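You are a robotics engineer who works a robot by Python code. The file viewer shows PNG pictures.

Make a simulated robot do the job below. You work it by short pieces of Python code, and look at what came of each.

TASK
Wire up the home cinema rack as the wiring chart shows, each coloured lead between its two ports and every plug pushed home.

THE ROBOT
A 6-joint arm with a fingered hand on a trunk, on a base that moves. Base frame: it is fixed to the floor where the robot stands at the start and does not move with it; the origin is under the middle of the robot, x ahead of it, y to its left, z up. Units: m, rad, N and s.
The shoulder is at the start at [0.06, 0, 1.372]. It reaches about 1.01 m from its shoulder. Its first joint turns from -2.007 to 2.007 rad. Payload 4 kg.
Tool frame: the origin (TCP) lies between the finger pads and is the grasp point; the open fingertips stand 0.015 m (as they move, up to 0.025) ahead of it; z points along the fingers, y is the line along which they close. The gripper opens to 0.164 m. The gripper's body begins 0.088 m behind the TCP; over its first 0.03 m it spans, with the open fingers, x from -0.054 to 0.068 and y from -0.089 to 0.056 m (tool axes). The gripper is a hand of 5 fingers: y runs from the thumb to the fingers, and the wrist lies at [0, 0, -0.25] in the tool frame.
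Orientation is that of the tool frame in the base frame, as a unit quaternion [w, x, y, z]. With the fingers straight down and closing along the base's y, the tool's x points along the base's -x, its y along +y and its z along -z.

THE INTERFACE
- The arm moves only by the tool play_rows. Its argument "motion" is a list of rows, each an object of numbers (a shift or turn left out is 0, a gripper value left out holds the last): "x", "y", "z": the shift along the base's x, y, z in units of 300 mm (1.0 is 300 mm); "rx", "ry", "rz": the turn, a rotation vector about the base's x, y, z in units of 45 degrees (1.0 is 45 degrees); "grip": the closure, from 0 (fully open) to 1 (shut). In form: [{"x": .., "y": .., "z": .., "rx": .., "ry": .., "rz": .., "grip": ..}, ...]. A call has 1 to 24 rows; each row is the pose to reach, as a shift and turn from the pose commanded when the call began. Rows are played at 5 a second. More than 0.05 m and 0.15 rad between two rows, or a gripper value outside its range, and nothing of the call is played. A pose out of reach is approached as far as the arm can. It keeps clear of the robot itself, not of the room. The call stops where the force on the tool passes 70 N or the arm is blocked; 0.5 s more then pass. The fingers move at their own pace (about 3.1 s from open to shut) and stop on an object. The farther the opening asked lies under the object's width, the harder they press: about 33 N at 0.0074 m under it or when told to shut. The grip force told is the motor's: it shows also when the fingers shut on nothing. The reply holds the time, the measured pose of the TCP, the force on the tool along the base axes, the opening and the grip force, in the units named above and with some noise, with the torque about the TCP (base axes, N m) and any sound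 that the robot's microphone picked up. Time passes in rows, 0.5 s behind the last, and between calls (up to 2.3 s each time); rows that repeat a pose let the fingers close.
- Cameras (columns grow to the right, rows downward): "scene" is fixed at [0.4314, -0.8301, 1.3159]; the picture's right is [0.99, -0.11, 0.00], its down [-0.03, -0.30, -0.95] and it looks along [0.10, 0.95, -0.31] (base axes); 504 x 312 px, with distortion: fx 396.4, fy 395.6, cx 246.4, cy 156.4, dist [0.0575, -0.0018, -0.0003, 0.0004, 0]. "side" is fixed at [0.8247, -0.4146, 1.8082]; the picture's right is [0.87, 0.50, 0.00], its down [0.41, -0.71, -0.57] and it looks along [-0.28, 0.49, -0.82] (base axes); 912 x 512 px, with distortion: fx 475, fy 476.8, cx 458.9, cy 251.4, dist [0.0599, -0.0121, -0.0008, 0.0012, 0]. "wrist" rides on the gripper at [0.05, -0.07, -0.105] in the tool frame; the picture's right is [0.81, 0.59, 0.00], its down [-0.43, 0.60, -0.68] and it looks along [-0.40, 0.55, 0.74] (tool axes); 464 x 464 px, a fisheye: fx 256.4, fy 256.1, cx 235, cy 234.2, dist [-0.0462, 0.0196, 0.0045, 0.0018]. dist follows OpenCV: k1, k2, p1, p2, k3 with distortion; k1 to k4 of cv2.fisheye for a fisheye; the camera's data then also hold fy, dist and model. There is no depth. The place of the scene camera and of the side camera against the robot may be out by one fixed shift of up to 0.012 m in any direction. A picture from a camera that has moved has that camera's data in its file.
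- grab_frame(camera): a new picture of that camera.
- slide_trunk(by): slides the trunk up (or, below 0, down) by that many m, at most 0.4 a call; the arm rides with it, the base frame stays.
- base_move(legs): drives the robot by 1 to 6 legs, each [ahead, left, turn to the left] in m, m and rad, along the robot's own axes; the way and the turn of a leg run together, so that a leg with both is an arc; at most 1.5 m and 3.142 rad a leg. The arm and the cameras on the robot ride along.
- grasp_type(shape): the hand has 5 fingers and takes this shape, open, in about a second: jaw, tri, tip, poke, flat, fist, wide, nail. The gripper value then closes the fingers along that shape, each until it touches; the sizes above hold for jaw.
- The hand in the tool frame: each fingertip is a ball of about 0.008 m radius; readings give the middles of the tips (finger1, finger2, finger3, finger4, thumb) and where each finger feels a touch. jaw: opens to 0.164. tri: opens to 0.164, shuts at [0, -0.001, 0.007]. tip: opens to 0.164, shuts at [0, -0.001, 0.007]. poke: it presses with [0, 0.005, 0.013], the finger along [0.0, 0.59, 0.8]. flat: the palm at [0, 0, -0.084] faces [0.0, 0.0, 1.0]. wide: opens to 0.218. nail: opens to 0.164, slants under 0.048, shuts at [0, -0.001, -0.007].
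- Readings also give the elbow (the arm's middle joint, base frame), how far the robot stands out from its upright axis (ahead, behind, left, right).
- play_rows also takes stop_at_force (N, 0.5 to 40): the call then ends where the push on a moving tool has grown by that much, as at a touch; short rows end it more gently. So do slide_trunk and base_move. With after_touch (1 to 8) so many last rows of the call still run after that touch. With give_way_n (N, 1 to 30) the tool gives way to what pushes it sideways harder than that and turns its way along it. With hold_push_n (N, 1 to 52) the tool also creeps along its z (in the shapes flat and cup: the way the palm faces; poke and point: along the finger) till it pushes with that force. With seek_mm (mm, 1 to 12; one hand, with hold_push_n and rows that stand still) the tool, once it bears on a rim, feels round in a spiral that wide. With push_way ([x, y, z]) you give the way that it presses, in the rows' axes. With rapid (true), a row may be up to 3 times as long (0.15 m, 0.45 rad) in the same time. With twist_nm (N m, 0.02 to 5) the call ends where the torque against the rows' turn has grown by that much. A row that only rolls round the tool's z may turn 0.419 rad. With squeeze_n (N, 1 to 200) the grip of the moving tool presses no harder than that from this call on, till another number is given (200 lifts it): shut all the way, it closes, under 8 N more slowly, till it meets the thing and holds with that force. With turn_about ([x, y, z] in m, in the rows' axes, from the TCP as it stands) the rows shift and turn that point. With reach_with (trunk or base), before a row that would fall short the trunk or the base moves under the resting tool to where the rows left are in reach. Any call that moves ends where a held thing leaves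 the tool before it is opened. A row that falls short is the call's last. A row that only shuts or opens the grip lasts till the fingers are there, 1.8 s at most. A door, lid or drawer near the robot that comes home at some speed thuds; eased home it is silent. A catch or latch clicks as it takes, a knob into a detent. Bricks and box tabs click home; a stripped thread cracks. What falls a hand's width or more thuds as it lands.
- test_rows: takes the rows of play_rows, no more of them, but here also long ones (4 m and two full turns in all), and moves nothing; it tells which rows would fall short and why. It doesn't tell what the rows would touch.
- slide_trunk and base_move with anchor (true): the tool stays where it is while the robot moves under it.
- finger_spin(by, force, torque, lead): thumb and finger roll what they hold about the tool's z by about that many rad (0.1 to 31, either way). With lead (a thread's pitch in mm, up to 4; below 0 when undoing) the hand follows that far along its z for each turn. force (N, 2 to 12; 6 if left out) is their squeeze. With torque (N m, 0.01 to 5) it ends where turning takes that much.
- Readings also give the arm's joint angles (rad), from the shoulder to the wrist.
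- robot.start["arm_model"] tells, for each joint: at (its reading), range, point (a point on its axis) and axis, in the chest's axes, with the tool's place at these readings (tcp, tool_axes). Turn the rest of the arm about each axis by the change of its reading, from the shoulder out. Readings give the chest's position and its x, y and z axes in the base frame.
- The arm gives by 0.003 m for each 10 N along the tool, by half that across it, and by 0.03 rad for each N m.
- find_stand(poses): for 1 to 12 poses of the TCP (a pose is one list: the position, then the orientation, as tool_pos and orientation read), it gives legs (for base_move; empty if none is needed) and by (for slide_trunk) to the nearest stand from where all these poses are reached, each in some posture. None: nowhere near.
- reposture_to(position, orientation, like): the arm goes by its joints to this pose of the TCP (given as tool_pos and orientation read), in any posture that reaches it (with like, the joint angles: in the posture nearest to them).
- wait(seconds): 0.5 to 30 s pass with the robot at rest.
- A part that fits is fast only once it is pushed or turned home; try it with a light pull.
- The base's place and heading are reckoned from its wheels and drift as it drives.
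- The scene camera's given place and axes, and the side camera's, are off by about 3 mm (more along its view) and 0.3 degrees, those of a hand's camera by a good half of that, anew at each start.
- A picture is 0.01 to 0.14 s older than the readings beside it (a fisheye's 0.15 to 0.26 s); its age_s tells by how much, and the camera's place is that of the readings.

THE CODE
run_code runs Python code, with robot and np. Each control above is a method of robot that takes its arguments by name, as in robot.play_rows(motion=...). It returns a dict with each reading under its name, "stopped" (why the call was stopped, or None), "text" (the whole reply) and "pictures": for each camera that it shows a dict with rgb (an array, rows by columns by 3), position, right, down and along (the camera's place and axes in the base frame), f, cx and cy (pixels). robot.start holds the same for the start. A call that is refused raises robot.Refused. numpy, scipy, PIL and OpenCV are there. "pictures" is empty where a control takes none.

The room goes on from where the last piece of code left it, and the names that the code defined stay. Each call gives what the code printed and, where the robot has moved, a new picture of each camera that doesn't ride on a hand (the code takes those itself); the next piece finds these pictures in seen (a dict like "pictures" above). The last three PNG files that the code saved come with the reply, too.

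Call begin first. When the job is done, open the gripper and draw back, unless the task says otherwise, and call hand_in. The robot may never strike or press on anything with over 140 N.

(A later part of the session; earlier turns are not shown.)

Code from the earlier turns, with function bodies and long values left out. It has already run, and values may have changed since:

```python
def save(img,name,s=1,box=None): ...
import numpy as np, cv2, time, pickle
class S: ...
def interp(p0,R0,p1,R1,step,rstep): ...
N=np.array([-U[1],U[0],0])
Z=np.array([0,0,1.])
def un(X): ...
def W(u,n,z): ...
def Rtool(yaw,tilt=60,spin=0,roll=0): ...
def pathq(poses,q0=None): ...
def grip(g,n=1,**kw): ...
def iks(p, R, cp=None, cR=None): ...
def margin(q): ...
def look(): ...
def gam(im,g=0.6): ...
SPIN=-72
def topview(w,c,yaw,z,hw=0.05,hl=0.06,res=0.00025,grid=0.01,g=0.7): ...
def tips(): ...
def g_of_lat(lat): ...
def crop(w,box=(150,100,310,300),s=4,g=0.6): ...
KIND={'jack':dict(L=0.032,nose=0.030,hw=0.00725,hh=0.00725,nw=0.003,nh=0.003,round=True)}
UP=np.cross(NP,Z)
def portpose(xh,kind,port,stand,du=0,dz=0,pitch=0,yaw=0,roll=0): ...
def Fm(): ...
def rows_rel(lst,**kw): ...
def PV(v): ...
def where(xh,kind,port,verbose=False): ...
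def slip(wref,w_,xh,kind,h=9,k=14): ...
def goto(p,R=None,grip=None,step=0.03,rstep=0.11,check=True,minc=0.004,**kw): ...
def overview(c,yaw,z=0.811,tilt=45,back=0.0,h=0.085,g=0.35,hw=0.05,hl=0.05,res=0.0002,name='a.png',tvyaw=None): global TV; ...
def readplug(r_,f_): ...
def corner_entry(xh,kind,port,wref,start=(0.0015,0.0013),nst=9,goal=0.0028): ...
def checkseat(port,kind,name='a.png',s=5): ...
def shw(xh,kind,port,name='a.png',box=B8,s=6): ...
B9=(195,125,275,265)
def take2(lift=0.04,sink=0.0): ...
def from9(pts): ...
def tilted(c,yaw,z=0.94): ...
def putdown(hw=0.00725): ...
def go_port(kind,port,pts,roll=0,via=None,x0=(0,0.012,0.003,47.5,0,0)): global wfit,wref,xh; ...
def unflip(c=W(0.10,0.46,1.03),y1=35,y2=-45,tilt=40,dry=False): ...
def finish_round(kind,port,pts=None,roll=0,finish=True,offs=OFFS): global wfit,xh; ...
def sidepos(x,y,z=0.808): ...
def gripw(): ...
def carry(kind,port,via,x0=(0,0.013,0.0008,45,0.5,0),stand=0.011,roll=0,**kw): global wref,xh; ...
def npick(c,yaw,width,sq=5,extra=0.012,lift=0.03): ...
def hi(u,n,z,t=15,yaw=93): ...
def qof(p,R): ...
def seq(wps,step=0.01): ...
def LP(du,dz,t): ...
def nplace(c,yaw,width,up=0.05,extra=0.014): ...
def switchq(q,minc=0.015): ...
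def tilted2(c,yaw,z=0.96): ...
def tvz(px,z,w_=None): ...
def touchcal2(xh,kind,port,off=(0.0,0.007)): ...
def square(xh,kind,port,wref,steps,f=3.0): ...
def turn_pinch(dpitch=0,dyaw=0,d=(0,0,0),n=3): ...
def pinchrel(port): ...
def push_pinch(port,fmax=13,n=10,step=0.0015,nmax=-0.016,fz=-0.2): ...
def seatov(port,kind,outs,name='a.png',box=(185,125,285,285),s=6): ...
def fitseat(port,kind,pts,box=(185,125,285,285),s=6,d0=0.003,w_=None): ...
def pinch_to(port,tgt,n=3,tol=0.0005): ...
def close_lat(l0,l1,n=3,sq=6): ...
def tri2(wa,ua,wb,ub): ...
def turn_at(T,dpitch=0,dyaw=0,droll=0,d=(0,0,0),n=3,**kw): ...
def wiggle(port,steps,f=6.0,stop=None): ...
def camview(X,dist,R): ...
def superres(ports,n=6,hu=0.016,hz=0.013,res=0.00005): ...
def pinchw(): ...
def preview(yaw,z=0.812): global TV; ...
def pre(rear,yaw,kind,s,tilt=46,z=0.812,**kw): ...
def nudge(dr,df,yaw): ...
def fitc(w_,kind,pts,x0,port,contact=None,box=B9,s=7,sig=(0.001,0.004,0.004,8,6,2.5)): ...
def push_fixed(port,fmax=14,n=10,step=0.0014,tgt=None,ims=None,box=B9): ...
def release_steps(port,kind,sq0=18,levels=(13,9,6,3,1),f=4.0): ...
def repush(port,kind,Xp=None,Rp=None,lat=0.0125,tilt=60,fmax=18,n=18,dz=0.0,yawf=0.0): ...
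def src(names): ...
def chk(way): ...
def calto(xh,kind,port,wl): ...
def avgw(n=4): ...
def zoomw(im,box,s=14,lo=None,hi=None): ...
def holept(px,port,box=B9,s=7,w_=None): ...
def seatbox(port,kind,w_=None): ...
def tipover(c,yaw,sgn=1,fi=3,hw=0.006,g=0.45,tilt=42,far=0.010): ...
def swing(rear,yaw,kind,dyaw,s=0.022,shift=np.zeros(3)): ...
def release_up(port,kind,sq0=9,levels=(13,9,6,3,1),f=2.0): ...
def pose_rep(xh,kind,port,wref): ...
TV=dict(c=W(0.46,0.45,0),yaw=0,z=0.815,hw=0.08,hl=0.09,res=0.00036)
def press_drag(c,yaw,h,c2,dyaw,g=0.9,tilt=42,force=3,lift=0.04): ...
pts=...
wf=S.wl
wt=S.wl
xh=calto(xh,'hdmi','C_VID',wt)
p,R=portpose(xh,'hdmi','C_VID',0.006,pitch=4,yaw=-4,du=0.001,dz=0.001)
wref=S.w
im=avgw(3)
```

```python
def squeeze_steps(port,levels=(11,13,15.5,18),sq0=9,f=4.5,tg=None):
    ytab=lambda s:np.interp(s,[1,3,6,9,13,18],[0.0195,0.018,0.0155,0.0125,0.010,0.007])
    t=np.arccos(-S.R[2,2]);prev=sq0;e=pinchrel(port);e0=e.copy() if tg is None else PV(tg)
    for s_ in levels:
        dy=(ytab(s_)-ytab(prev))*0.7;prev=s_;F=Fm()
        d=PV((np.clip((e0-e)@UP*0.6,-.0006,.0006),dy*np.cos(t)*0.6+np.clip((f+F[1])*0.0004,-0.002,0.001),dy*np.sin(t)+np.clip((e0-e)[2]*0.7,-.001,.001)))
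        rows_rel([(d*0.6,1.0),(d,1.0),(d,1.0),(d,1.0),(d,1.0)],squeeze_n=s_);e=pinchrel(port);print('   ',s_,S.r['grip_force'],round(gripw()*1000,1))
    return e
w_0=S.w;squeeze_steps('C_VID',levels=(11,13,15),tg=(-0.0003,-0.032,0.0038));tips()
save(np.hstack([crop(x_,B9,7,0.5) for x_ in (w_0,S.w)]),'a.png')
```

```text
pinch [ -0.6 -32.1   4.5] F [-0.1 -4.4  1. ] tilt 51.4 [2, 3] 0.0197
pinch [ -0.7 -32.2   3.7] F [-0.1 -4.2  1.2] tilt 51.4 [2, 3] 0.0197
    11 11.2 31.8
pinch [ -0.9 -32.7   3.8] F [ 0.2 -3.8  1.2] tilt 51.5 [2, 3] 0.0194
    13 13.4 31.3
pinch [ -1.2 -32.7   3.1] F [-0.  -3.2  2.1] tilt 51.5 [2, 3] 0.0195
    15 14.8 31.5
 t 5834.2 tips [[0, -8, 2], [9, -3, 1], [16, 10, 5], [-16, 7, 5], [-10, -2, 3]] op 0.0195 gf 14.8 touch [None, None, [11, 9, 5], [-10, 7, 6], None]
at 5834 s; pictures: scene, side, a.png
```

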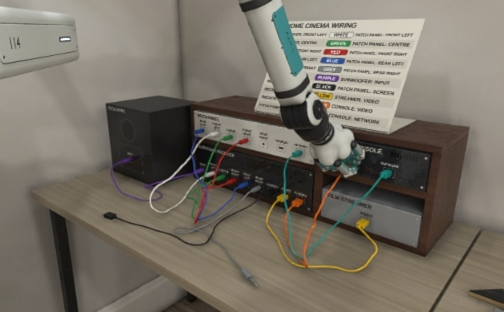

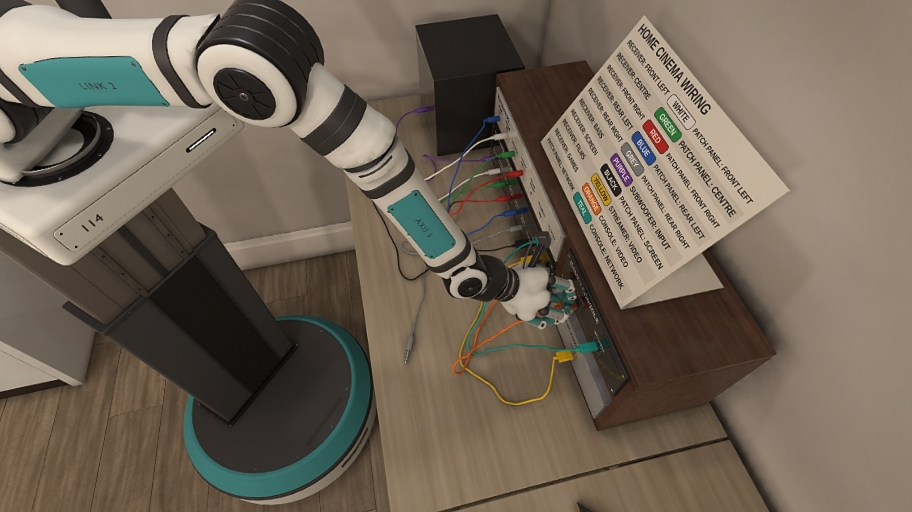

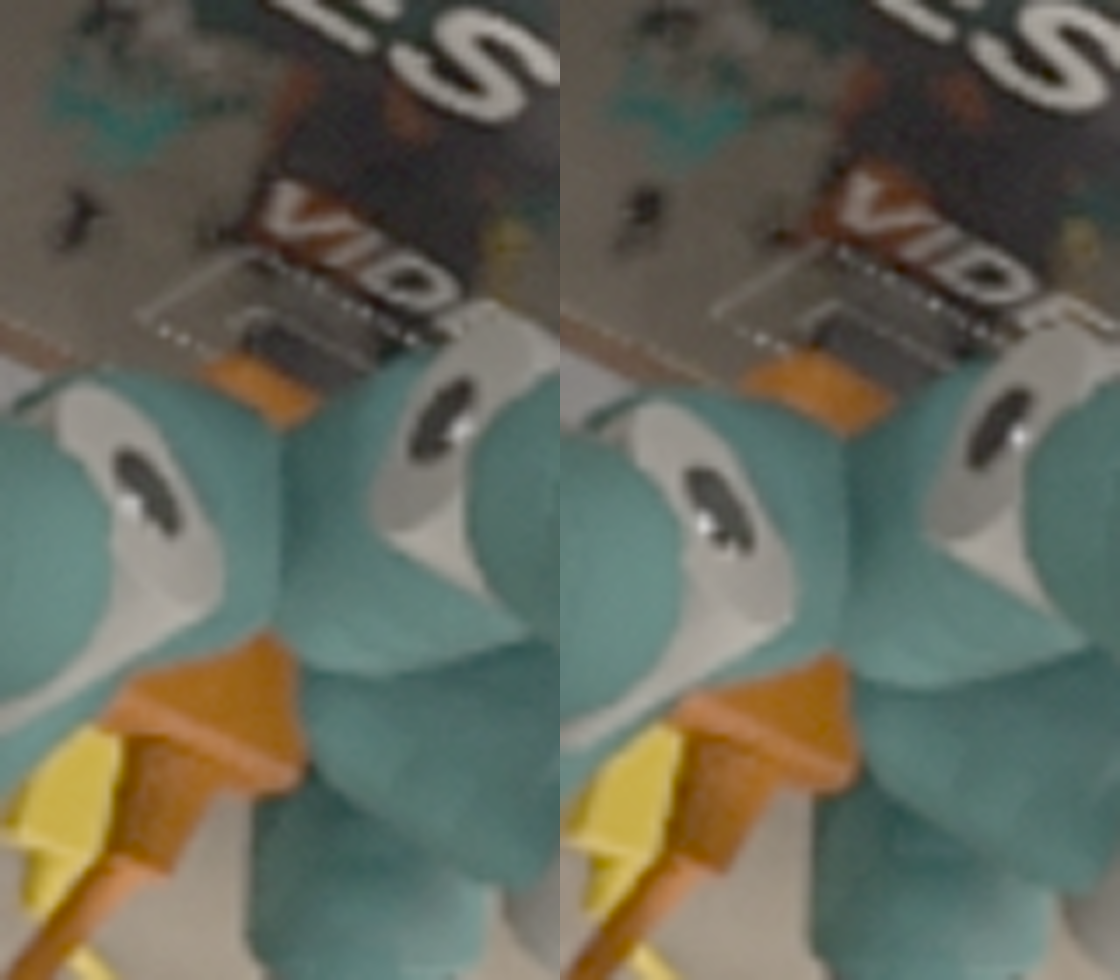

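```python
rows_rel([(PV((0.0004,0.0005,0.001)),1.0)]*4,squeeze_n=18);pinchrel('C_VID');tips();wref2=S.w
sn=push_fixed('C_VID',fmax=13,n=9,step=0.0014,tgt=(-0.0003,0,0.0042));print(sn,slip(wref2,S.w,xh,'hdmi'));tips()
```

```text
pinch [ -0.8 -31.8   4.6] F [-2.2 -3.3  1.6] tilt 51.4 [2, 3] 0.0199
 t 5835.6 tips [[0, -8, 2], [7, -2, 2], [15, 8, 6], [-16, 7, 5], [-10, -2, 3]] op 0.0199 gf 17.6 touch [None, None, [11, 8, 4], [-11, 7, 6], None]
pinch [ -0.8 -31.4   5. ] F [-1.7 -5.2  2.1] tilt 51.4 [2, 3] 0.0198
pinch [ -0.8 -31.1   4.7] F [-2.5 -8.3  2.6] tilt 51.2 [2, 3] 0.0198
pinch [ -0.7 -30.5   4.3] F [-2.3 -8.7  3. ] tilt 51.2 [2, 3] 0.0198
pinch [ -0.7 -29.8   4.2] F [ -2.3 -10.3   3.5] tilt 51.1 [2, 3] 0.0203
pinch [ -0.4 -29.    3.9] F [ -2.8 -11.5   3.4] tilt 51.0 [2, 3] 0.0203
SOUND heard snap
pinch [ -0.3 -26.3   4.2] F [-2.2 -9.4  3. ] tilt 51.1 [2, 3] 0.0203
True slip -0.7 mm (side 0.2 px, ncc 0.99)
 t 5842.4 tips [[0, -8, 2], [7, -2, 2], [15, 8, 6], [-16, 7, 5], [-9, -3, 2]] op 0.0203 gf 18.0 touch [None, None, [12, 8, 5], [-11, 7, 6], None]
at 5842 s; pictures: scene, side, a.png
```

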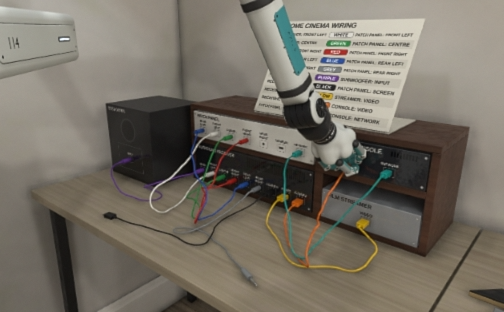

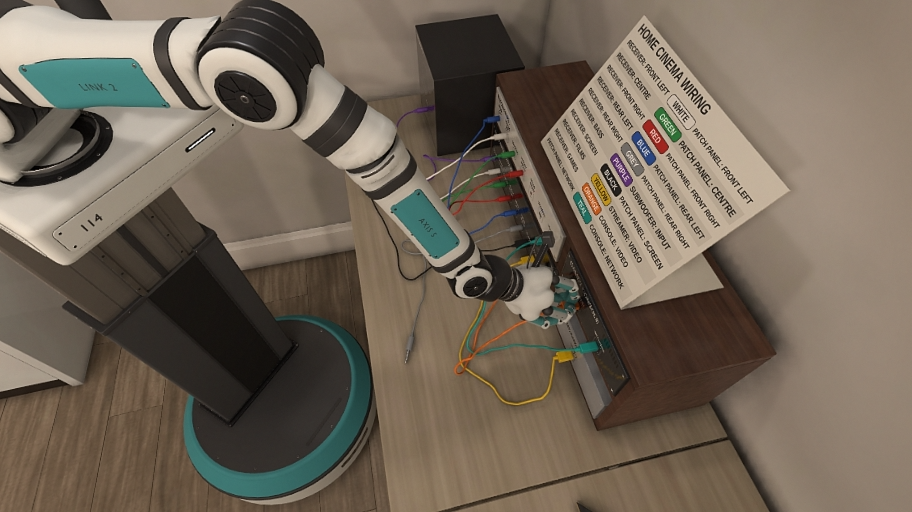

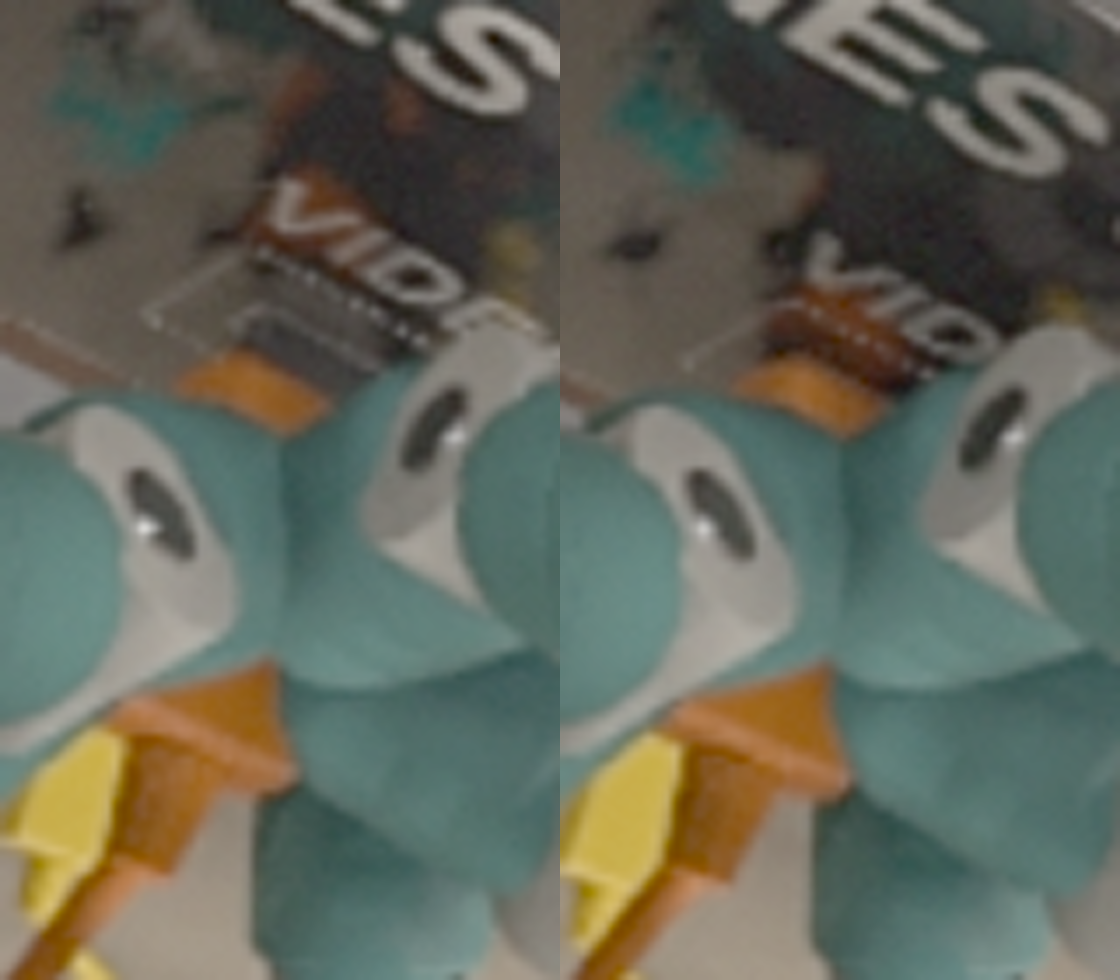

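```python
for k in range(3):
    F=Fm();rows_rel([(PV((np.clip(F[0]*0.0003,-.0006,.0006),0.0012,np.clip(F[2]*0.0002,-.0006,.0006))),None)]*2);pinchrel('C_VID')
    if Fm()[1]<-13.5: break
def release_up(port,kind,sq0=9,levels=(13,9,6,3,1),f=2.0,tab=(0.0195,0.018,0.0155,0.0125,0.010,0.007),back=0.0):
    ytab=lambda s:np.interp(s,[1,3,6,9,13,18],tab)
    t=np.arccos(-S.R[2,2]);prev=sq0
    for s_ in levels:
        if s_>=prev: continue
        dy=ytab(s_)-ytab(prev);prev=s_;F=Fm();ft=f if s_>3 else 1.0
        d=PV((np.clip(F[0]*0.0004,-.0007,.0007),dy*np.cos(t)*0.7+np.clip((ft+F[1])*0.0004,-0.003,0.0015),dy*np.sin(t)+np.clip(F[2]*0.0005,-.001,.001)))
        rows_rel([(d*0.6,1.0),(d,1.0),(d,1.0),(d,1.0)],squeeze_n=s_);pinchrel(port)
    g=g_of_lat(KIND[kind]['hw']+0.0098);b=back
    rows_rel([(PV((0,-0.0005-b*.3,0.002)),g),(PV((0,-0.002-b*.6,0.005)),g),(PV((0,-0.004-b,0.008)),g),(PV((0,-0.006-b,0.011)),g),(PV((0,-0.006-b,0.012)),g)]);pinchrel(port)
    rows_rel([(PV((0,-0.003,0.005)),None),(PV((0,-0.010,0.014)),None),(PV((0,-0.018,0.022)),None),(PV((0,-0.026,0.028)),0.6)]+[(PV((0,-0.028,0.030)),0.5)]*3,squeeze_n=6)
release_up('C_VID','hdmi',sq0=18,f=5.0,tab=(0.016,0.0145,0.012,0.010,0.009,0.0075),back=0.004);checkseat('C_VID','hdmi',s=7)
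```

```text
pinch [ -0.8 -25.4   4.4] F [ -0.4 -10.1   3.8] tilt 51.1 [2, 3] 0.0203
pinch [ -0.8 -25.1   4.6] F [  0.7 -11.5   2. ] tilt 50.9 [2, 3] 0.0203
pinch [ -0.6 -24.9   4.8] F [ -0.5 -12.9   2.3] tilt 50.9 [2, 3] 0.0204
pinch [  0.4 -25.7   5.2] F [-0.4 -2.8  0.7] tilt 50.9 [2, 3] 0.0189
pinch [  0.4 -26.3   4.9] F [-0.1 -1.7  0.3] tilt 50.8 [2, 3] 0.0194
pinch [ -0.5 -26.4   5.1] F [-0.3 -3.5 -0.5] tilt 50.6 [2, 3] 0.0194
pinch [  0.9 -26.4   4.9] F [-0.2 -3.7  0.5] tilt 50.8 [2, 3] 0.02
pinch [ -0.2 -27.2   5.4] F [-0.4 -3.5  1.1] tilt 50.6 [2, 3] 0.0212
pinch [ -0.3 -45.9   7.8] F [ 0.2 -3.4 -0.3] tilt 51.0 [0] 0.0514
at 5861 s; pictures: scene, side, a.png
```

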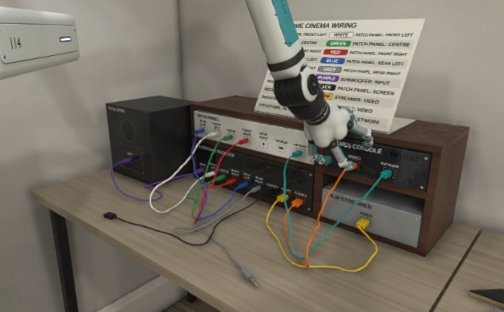

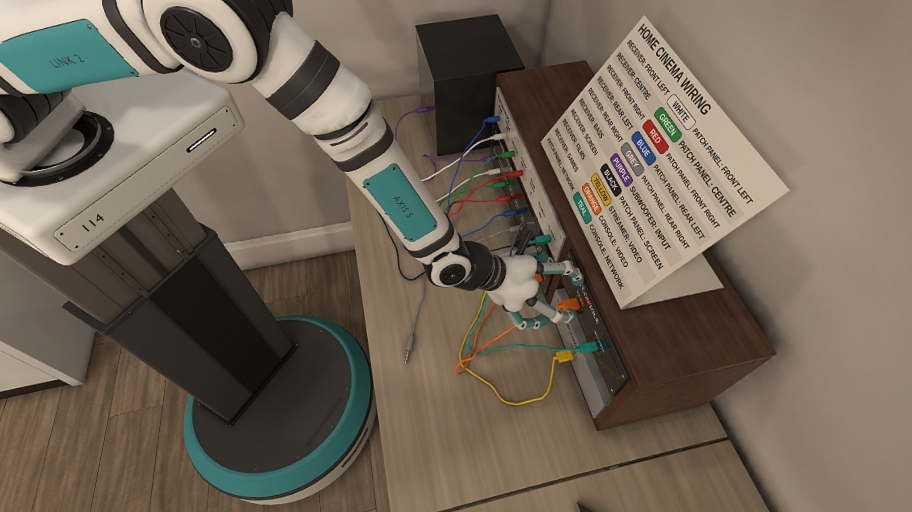

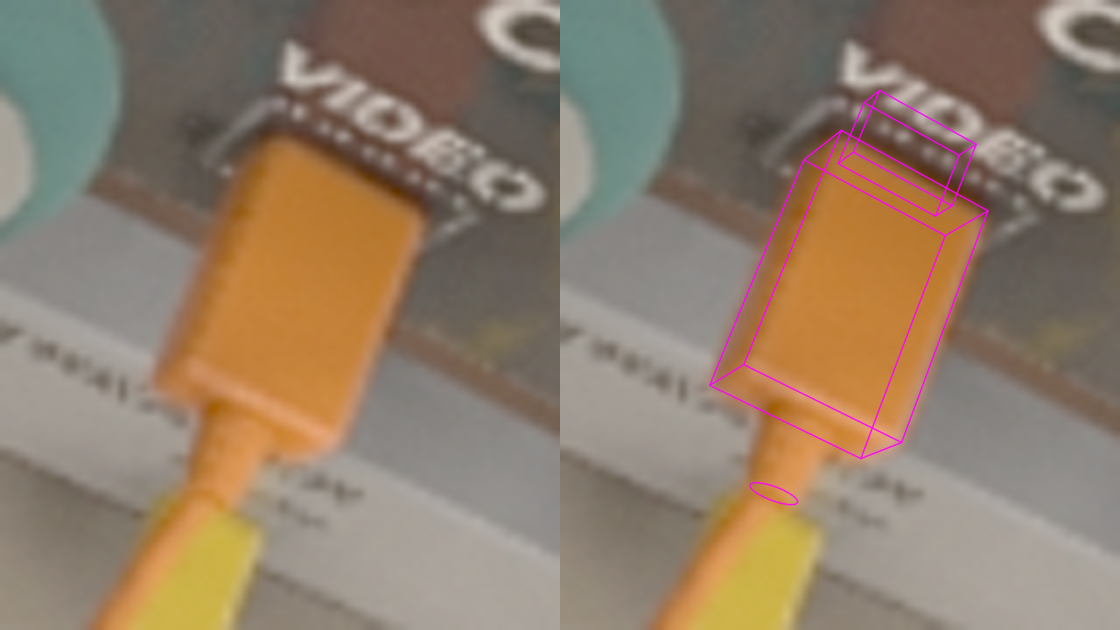

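```python
goto(S.p-N*0.08+Z*0.01)
cb=sidepos(367,190,0.811);print(un(cb))
print([(np.round(q,2).tolist(),round(margin(q),2)) for q in iks(W(-0.055,0.272,0.815),Rtool(98,46,SPIN))[:2]])
def chk2(way,tilt=45):
    p,R=S.p,S.R;poses=[]
    for u,n,z,y in way:
        p2=W(u,n,z);R2=Rtool(y,tilt,SPIN);poses+=interp(p,R,p2,R2,0.02,0.1);p,R=p2,R2
    qs,e=pathq(poses);print('err',round(e,4),'min margin',round(min(margin(q) for q in qs),2));print(np.round(np.array(qs)[::6],2))
chk2([(0.35,0.33,1.02,20),(0.15,0.28,0.98,65),(-0.05,0.275,0.90,98),(-0.05,0.275,0.815,98)])
```

```text
[-0.0593  0.2764  0.811 ]
[([-1.07, 1.63, 0.0, 1.42, 1.66, 0.79, -1.13], 0.62), ([-1.07, 1.63, 0.0, 1.42, -1.48, -0.79, 2.01], 0.62)]
err 0.0 min margin 0.32
[[-0.27  1.    0.    1.91 -0.55 -0.67  2.02]
 [-0.25  0.99  0.    2.11 -0.69 -0.8   1.9 ]
 [-0.26  1.02  0.    2.25 -0.82 -0.87  1.75]
 [-0.43  1.09  0.    2.21 -1.04 -0.86  1.69]
 [-0.68  1.17  0.    2.09 -1.2  -0.82  1.72]
 [-0.95  1.3   0.    1.84 -1.35 -0.79  1.88]
 [-1.07  1.52  0.    1.53 -1.48 -0.77  2.  ]]
at 5862 s; pictures: scene, side
```

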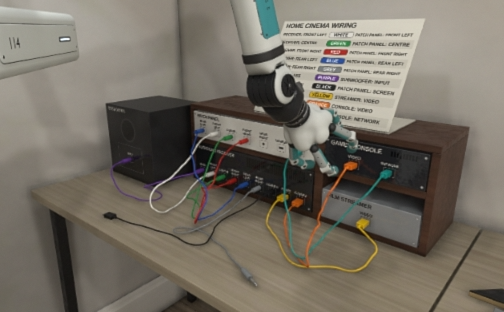

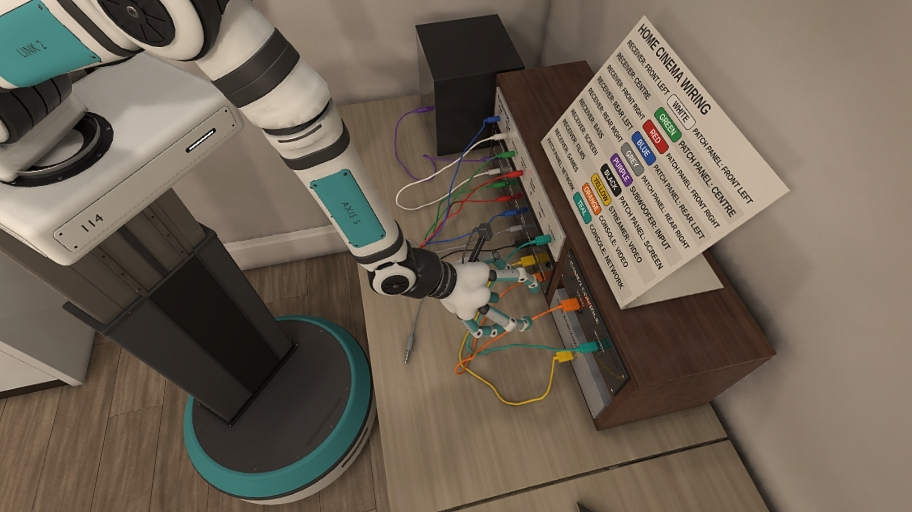

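```python
for u,n,z,y in [(0.35,0.33,1.02,20),(0.15,0.28,0.98,65)]: goto(W(u,n,z),Rtool(y,45,SPIN))
w6=overview(cb,98,z=0.812,hw=0.05,hl=0.05,res=0.00012,g=0.45);print(S.q)
save(gam(topview(w6,**TV),0.6) if False else (255*(topview(w6,**TV)/255.)**0.6).astype(np.uint8),'a.png')
```

```text
[-1.056  1.421  0.     1.614 -1.511 -0.773  2.033]
at 5870 s; pictures: scene, side, a.png
```

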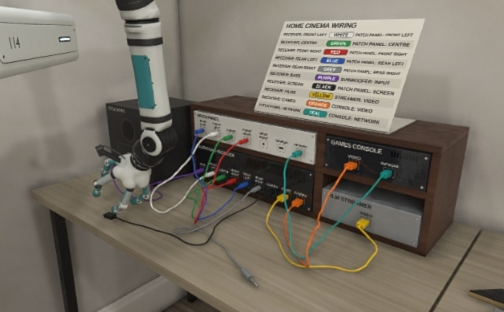

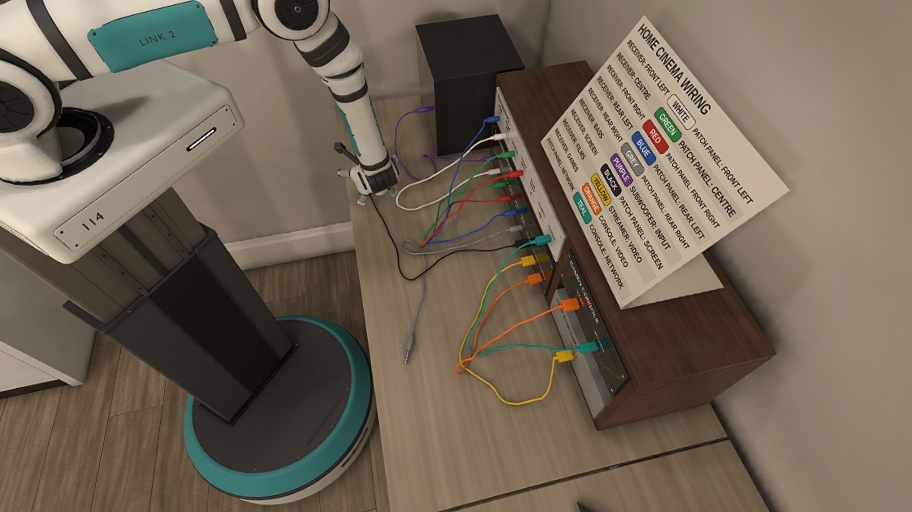

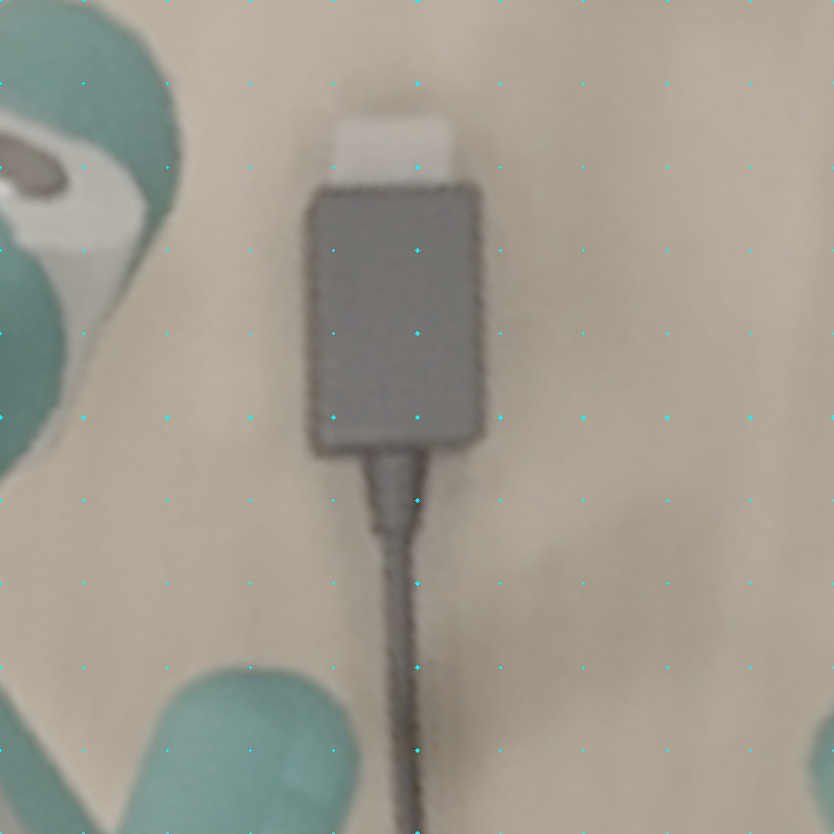

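```python
rk,yk=readplug((401,448),(397,185))
pre(rk,yk,'hdmi',0.0055,z=0.812,clear_=0.003);print(np.round(Fm(),1))
```

```text
rear [-0.0553  0.275   0.812 ] yaw 98.9 len 31.6
clr 0.1572 margin 0.63
touch err [ 1.5 -1.6 -0.1] True
pinch z 0.8093934502053682
[ 0.1 -0.1  1.5]
at 5880 s; pictures: scene, side, a.png
```

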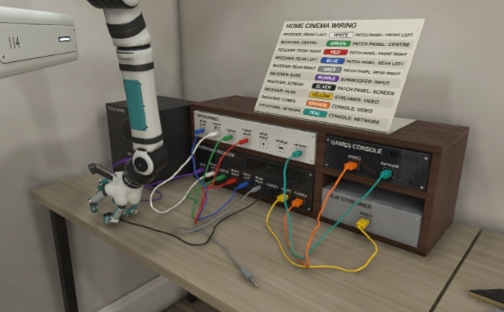

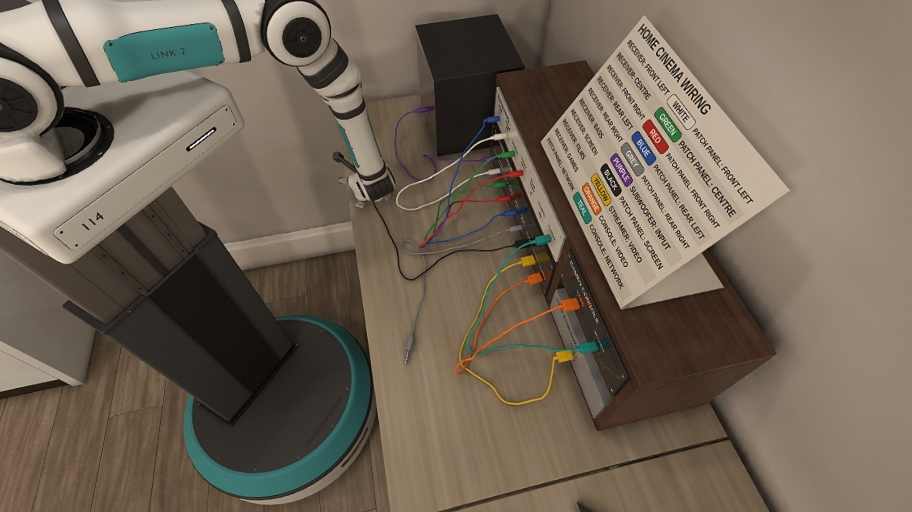

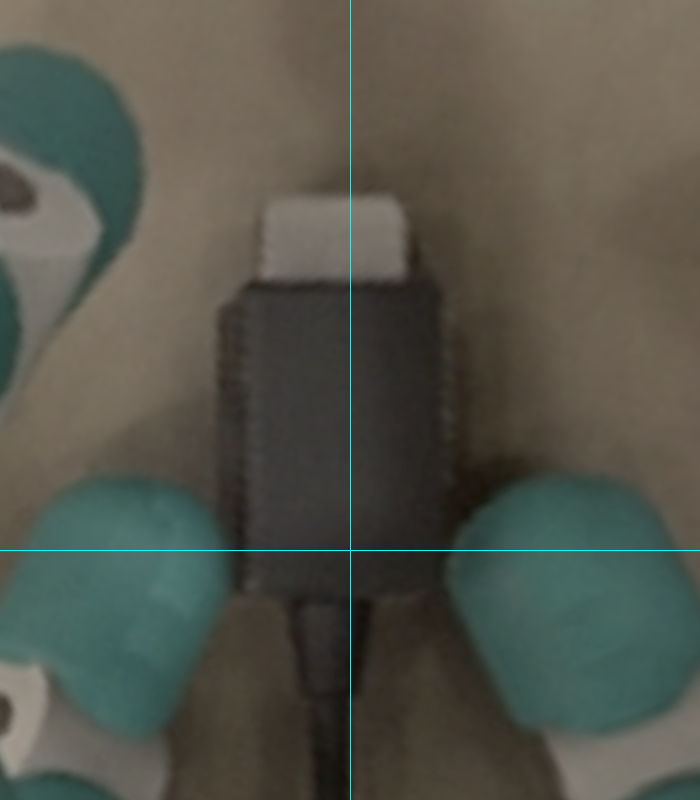

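```python
nudge(0.0,0.0009,yk);take2(lift=0.04);print(gripw());wA=S.w
```

```text
t 5885.8 tips [[0, -27, 6], [27, -8, 7], [17, 23, 8], [-17, 22, 7], [-26, -9, 7]] op 0.0396 gf 0.1 touch [None, None, [15, 27, 10], [-15, 27, 10], None]
[-1.2 -0.3  4.8]
 t 5892.6 tips [[0, -19, 2], [18, -6, 3], [18, 16, 4], [-17, 15, 5], [-20, -6, 4]] op 0.0365 gf 6.1 touch [None, None, [10, 16, 4], [-11, 16, 5], None]
[-0.3 -0.2  0. ]
 t 5901.8 tips [[-1, -15, 2], [14, -5, 1], [16, 12, 2], [-15, 13, 4], [-16, -6, 3]] op 0.0353 gf 9.1 touch [None, None, [10, 13, 3], [-11, 13, 4], None]
0.0312501199997696
at 5902 s; pictures: scene, side, a.png
```

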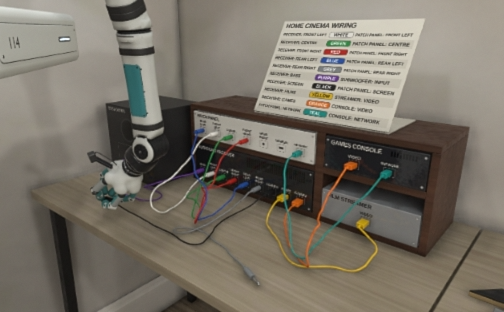

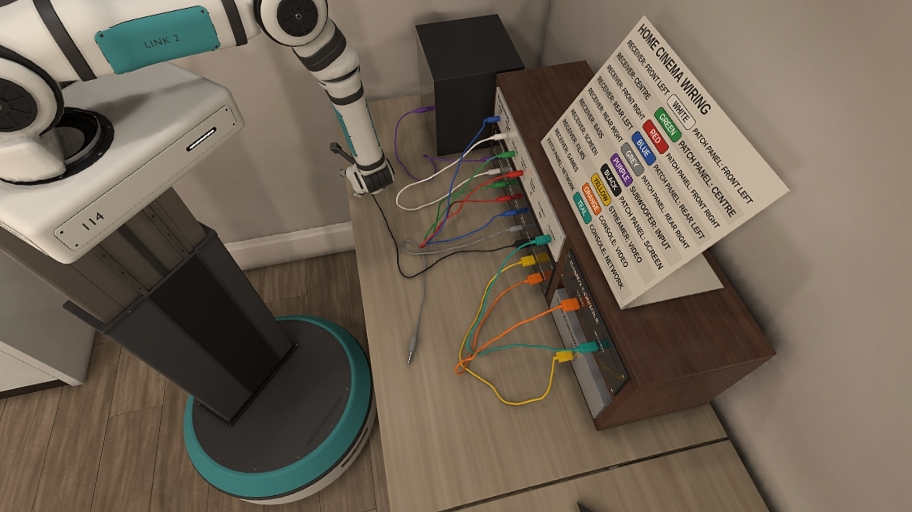

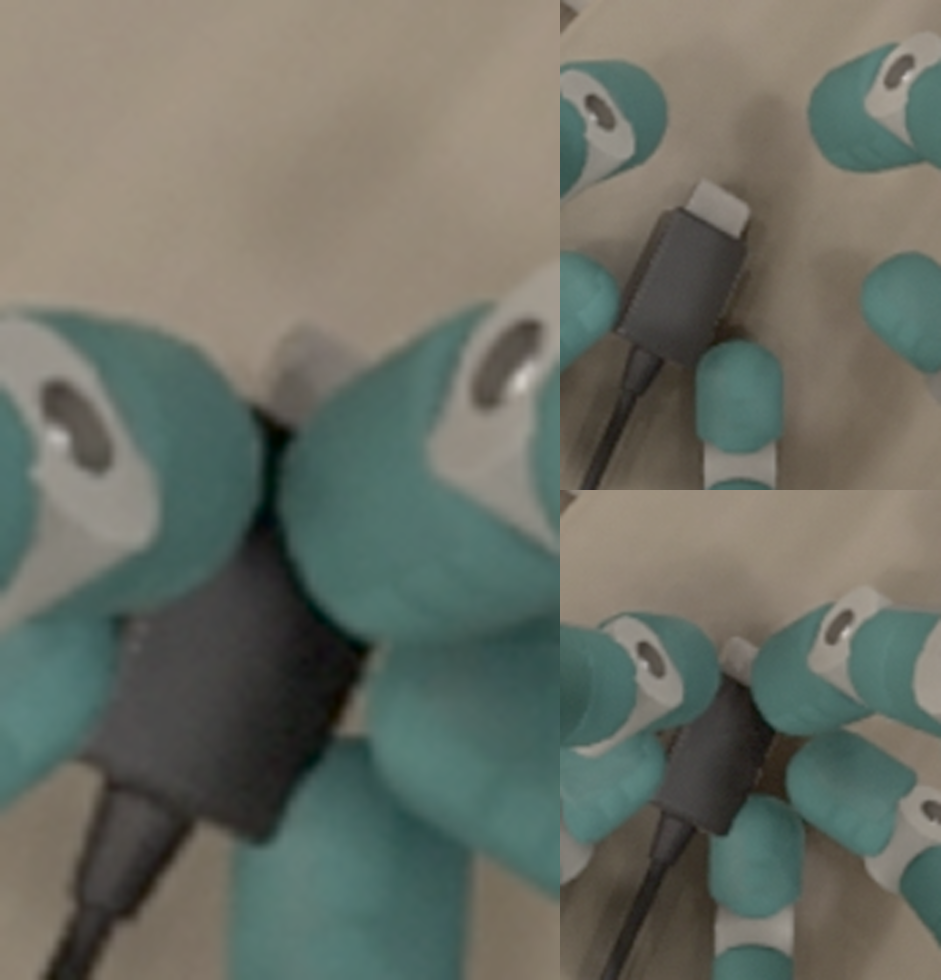

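```python
ims=[]
for sq in (13,16,18):
    grip(1.0,6,squeeze_n=sq);look();tips();ims.append(S.w)
robot.wait(seconds=6);look();ims.append(S.w);tips()
save(np.hstack([crop(x_,B9,4,0.5) for x_ in ims]),'a.png')
```

```text
t 5906.1 tips [[0, -11, -1], [12, -4, 0], [15, 10, 3], [-17, 11, 3], [-14, -4, 0]] op 0.0344 gf 13.1 touch [None, [9, -2, 5], [10, 10, 2], [-11, 10, 2], None]
 t 5908.4 tips [[0, -8, -2], [11, -4, -1], [15, 9, 1], [-17, 9, 2], [-12, -4, 0]] op 0.0345 gf 16.0 touch [None, None, [10, 8, 1], [-11, 9, 2], None]
 t 5910.1 tips [[0, -8, -2], [11, -4, -1], [15, 8, 1], [-17, 9, 2], [-12, -4, 0]] op 0.0334 gf 18.2 touch [None, None, [11, 8, 1], [-11, 8, 1], None]
 t 5916.6 tips [[0, -8, -2], [11, -4, -1], [15, 8, 2], [-17, 9, 2], [-12, -4, 0]] op 0.0334 gf 18.2 touch [None, None, [10, 8, 1], [-11, 8, 1], None]
at 5917 s; pictures: scene, side, a.png
```

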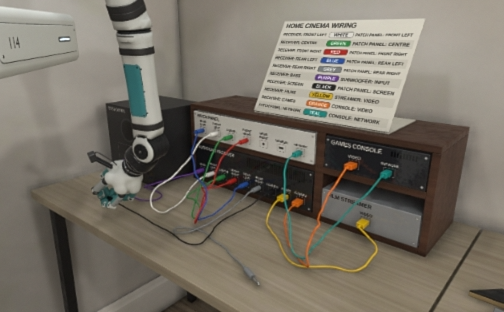

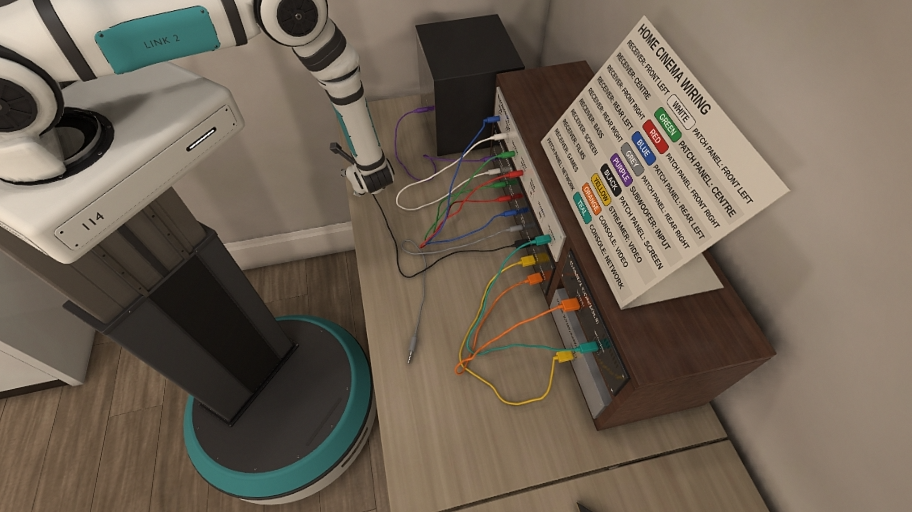

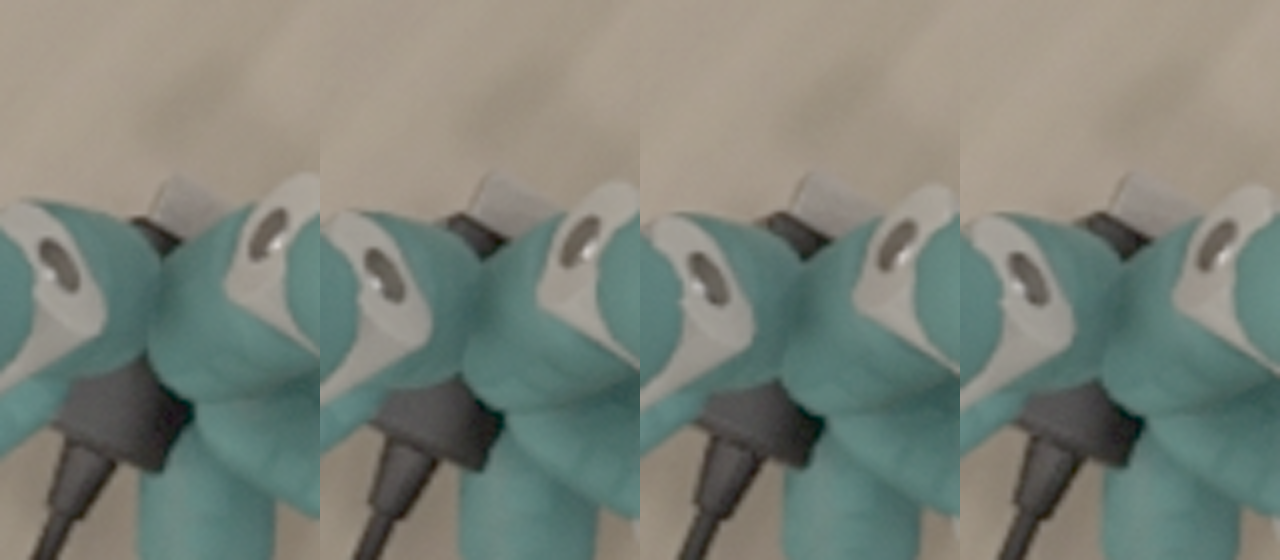

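```python
wA=S.w
carry('hdmi','P_SCR',[(-0.02,0.275,0.92,95),(0.15,0.28,1.0,65),(0.255,0.38,1.03,15)],x0=(0,0.013,0.001,49,2,0),stand=0.018,yaw=-2);print(S.q,slip(wA,S.w,xh,'hdmi'))
```

```text
loc n=13 d(unz)mm [1.6 0.2 0.5] sd [0.2 0.3 0.2] rot [0.19 0.1  0.11] med px 0.27
[  0.7 -18.1   1.8]
 t 5929.4 tips [[0, -8, -2], [11, -4, -1], [15, 8, 1], [-17, 8, 2], [-12, -4, 0]] op 0.0335 gf 18.0 touch [None, None, [10, 7, 0], [-10, 8, 2], None]
[-0.777  1.19   0.     1.628  0.133 -0.538  1.833] slip -0.4 mm (side 0.3 px, ncc 0.64)
at 5929 s; pictures: scene, side, b.png
```

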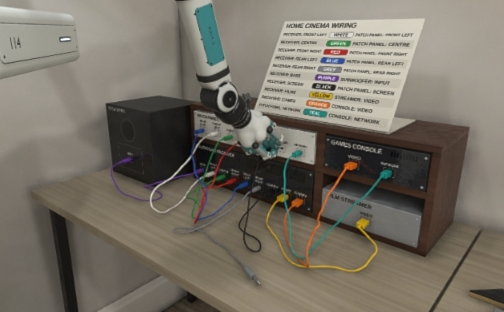

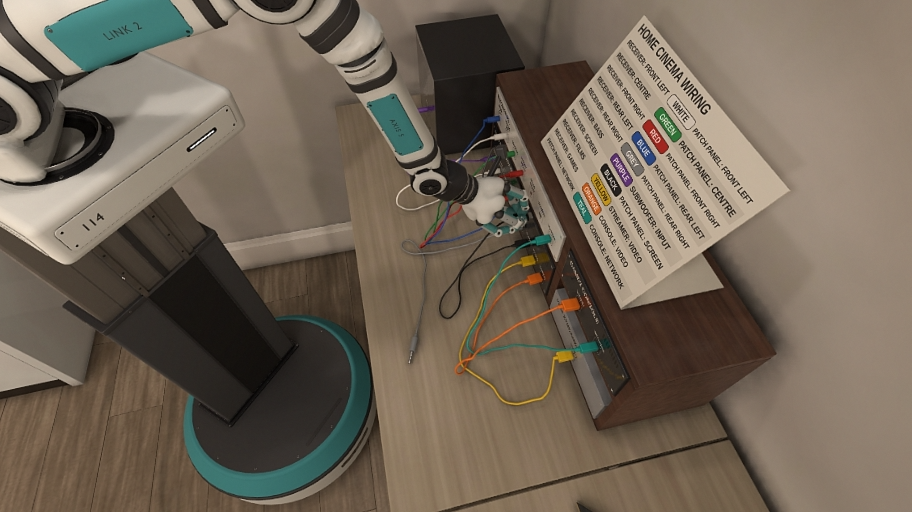

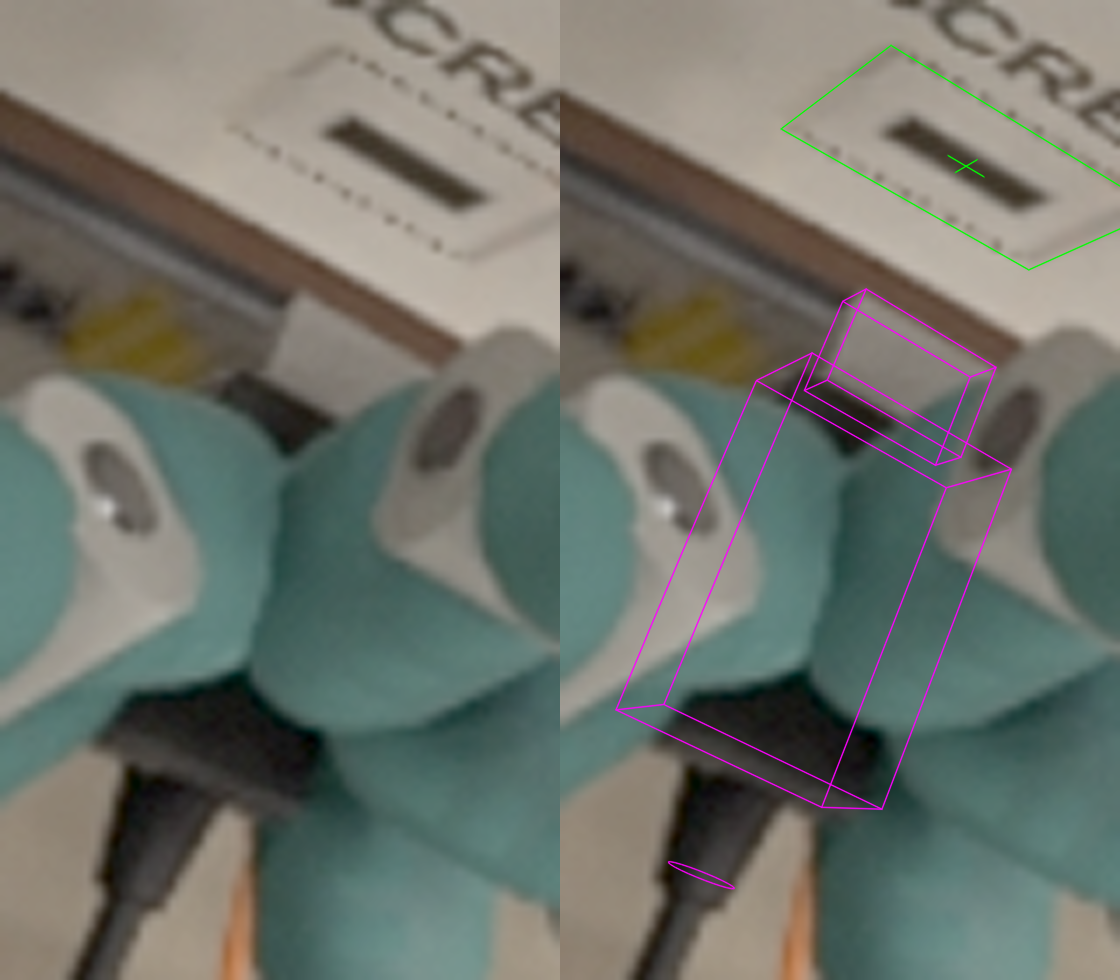

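```python
pts=dict(nTL=(302,290),nfront=(430,366),nleft=(268,368,0.8),bTL=(240,366,0.8),sh=(330,424),rtop=(122,722,0.7),rtop_=(295,802,0.7),rbot=(262,821,0.8),rbot_=(115,755,0.8),boot=(128,897,1.0))
xh=fitc(S.wl,'hdmi',pts,(0,0.0135,0.0005,50,2,0),'P_SCR',sig=(0.001,0.002,0.002,6,4,3));wf=S.wl
x2=touchcal2(xh,'hdmi','P_SCR',off=(0.0,0.008));wt=S.wl
print(slip(wf,wt,xh,'hdmi'));shw(xh,'hdmi','P_SCR','b.png',box=B9,s=7);tips()
```

```text
fit [-0.1 13.8  0.3] [47.7  2.5 -0.8] sd [0.4 0.6 0.9 1.2 0.7 2.4] res [-0.9  1.5 -1.3  0.   0.4 -0.7  3.3 -1.7 -1.7  0.5  0.7  0.8 -1.5] tip [  0.1 -19.1   2.5]
servo 1 [ 0.3 -6.3  9.1]
touch [-0.4  0.6  7.7] [ 0.7 -2.9  0.6] True
cal [-0.7 13.1 -1.4]
slip -0.3 mm (side -0.0 px, ncc 0.96)
 t 5937.1 tips [[-1, -9, -4], [11, -4, -1], [15, 8, 1], [-17, 8, 2], [-12, -4, 0]] op 0.0335 gf 18.2 touch [None, None, [11, 6, 0], [-10, 8, 2], None]
at 5937 s; pictures: scene, side, b.png
```

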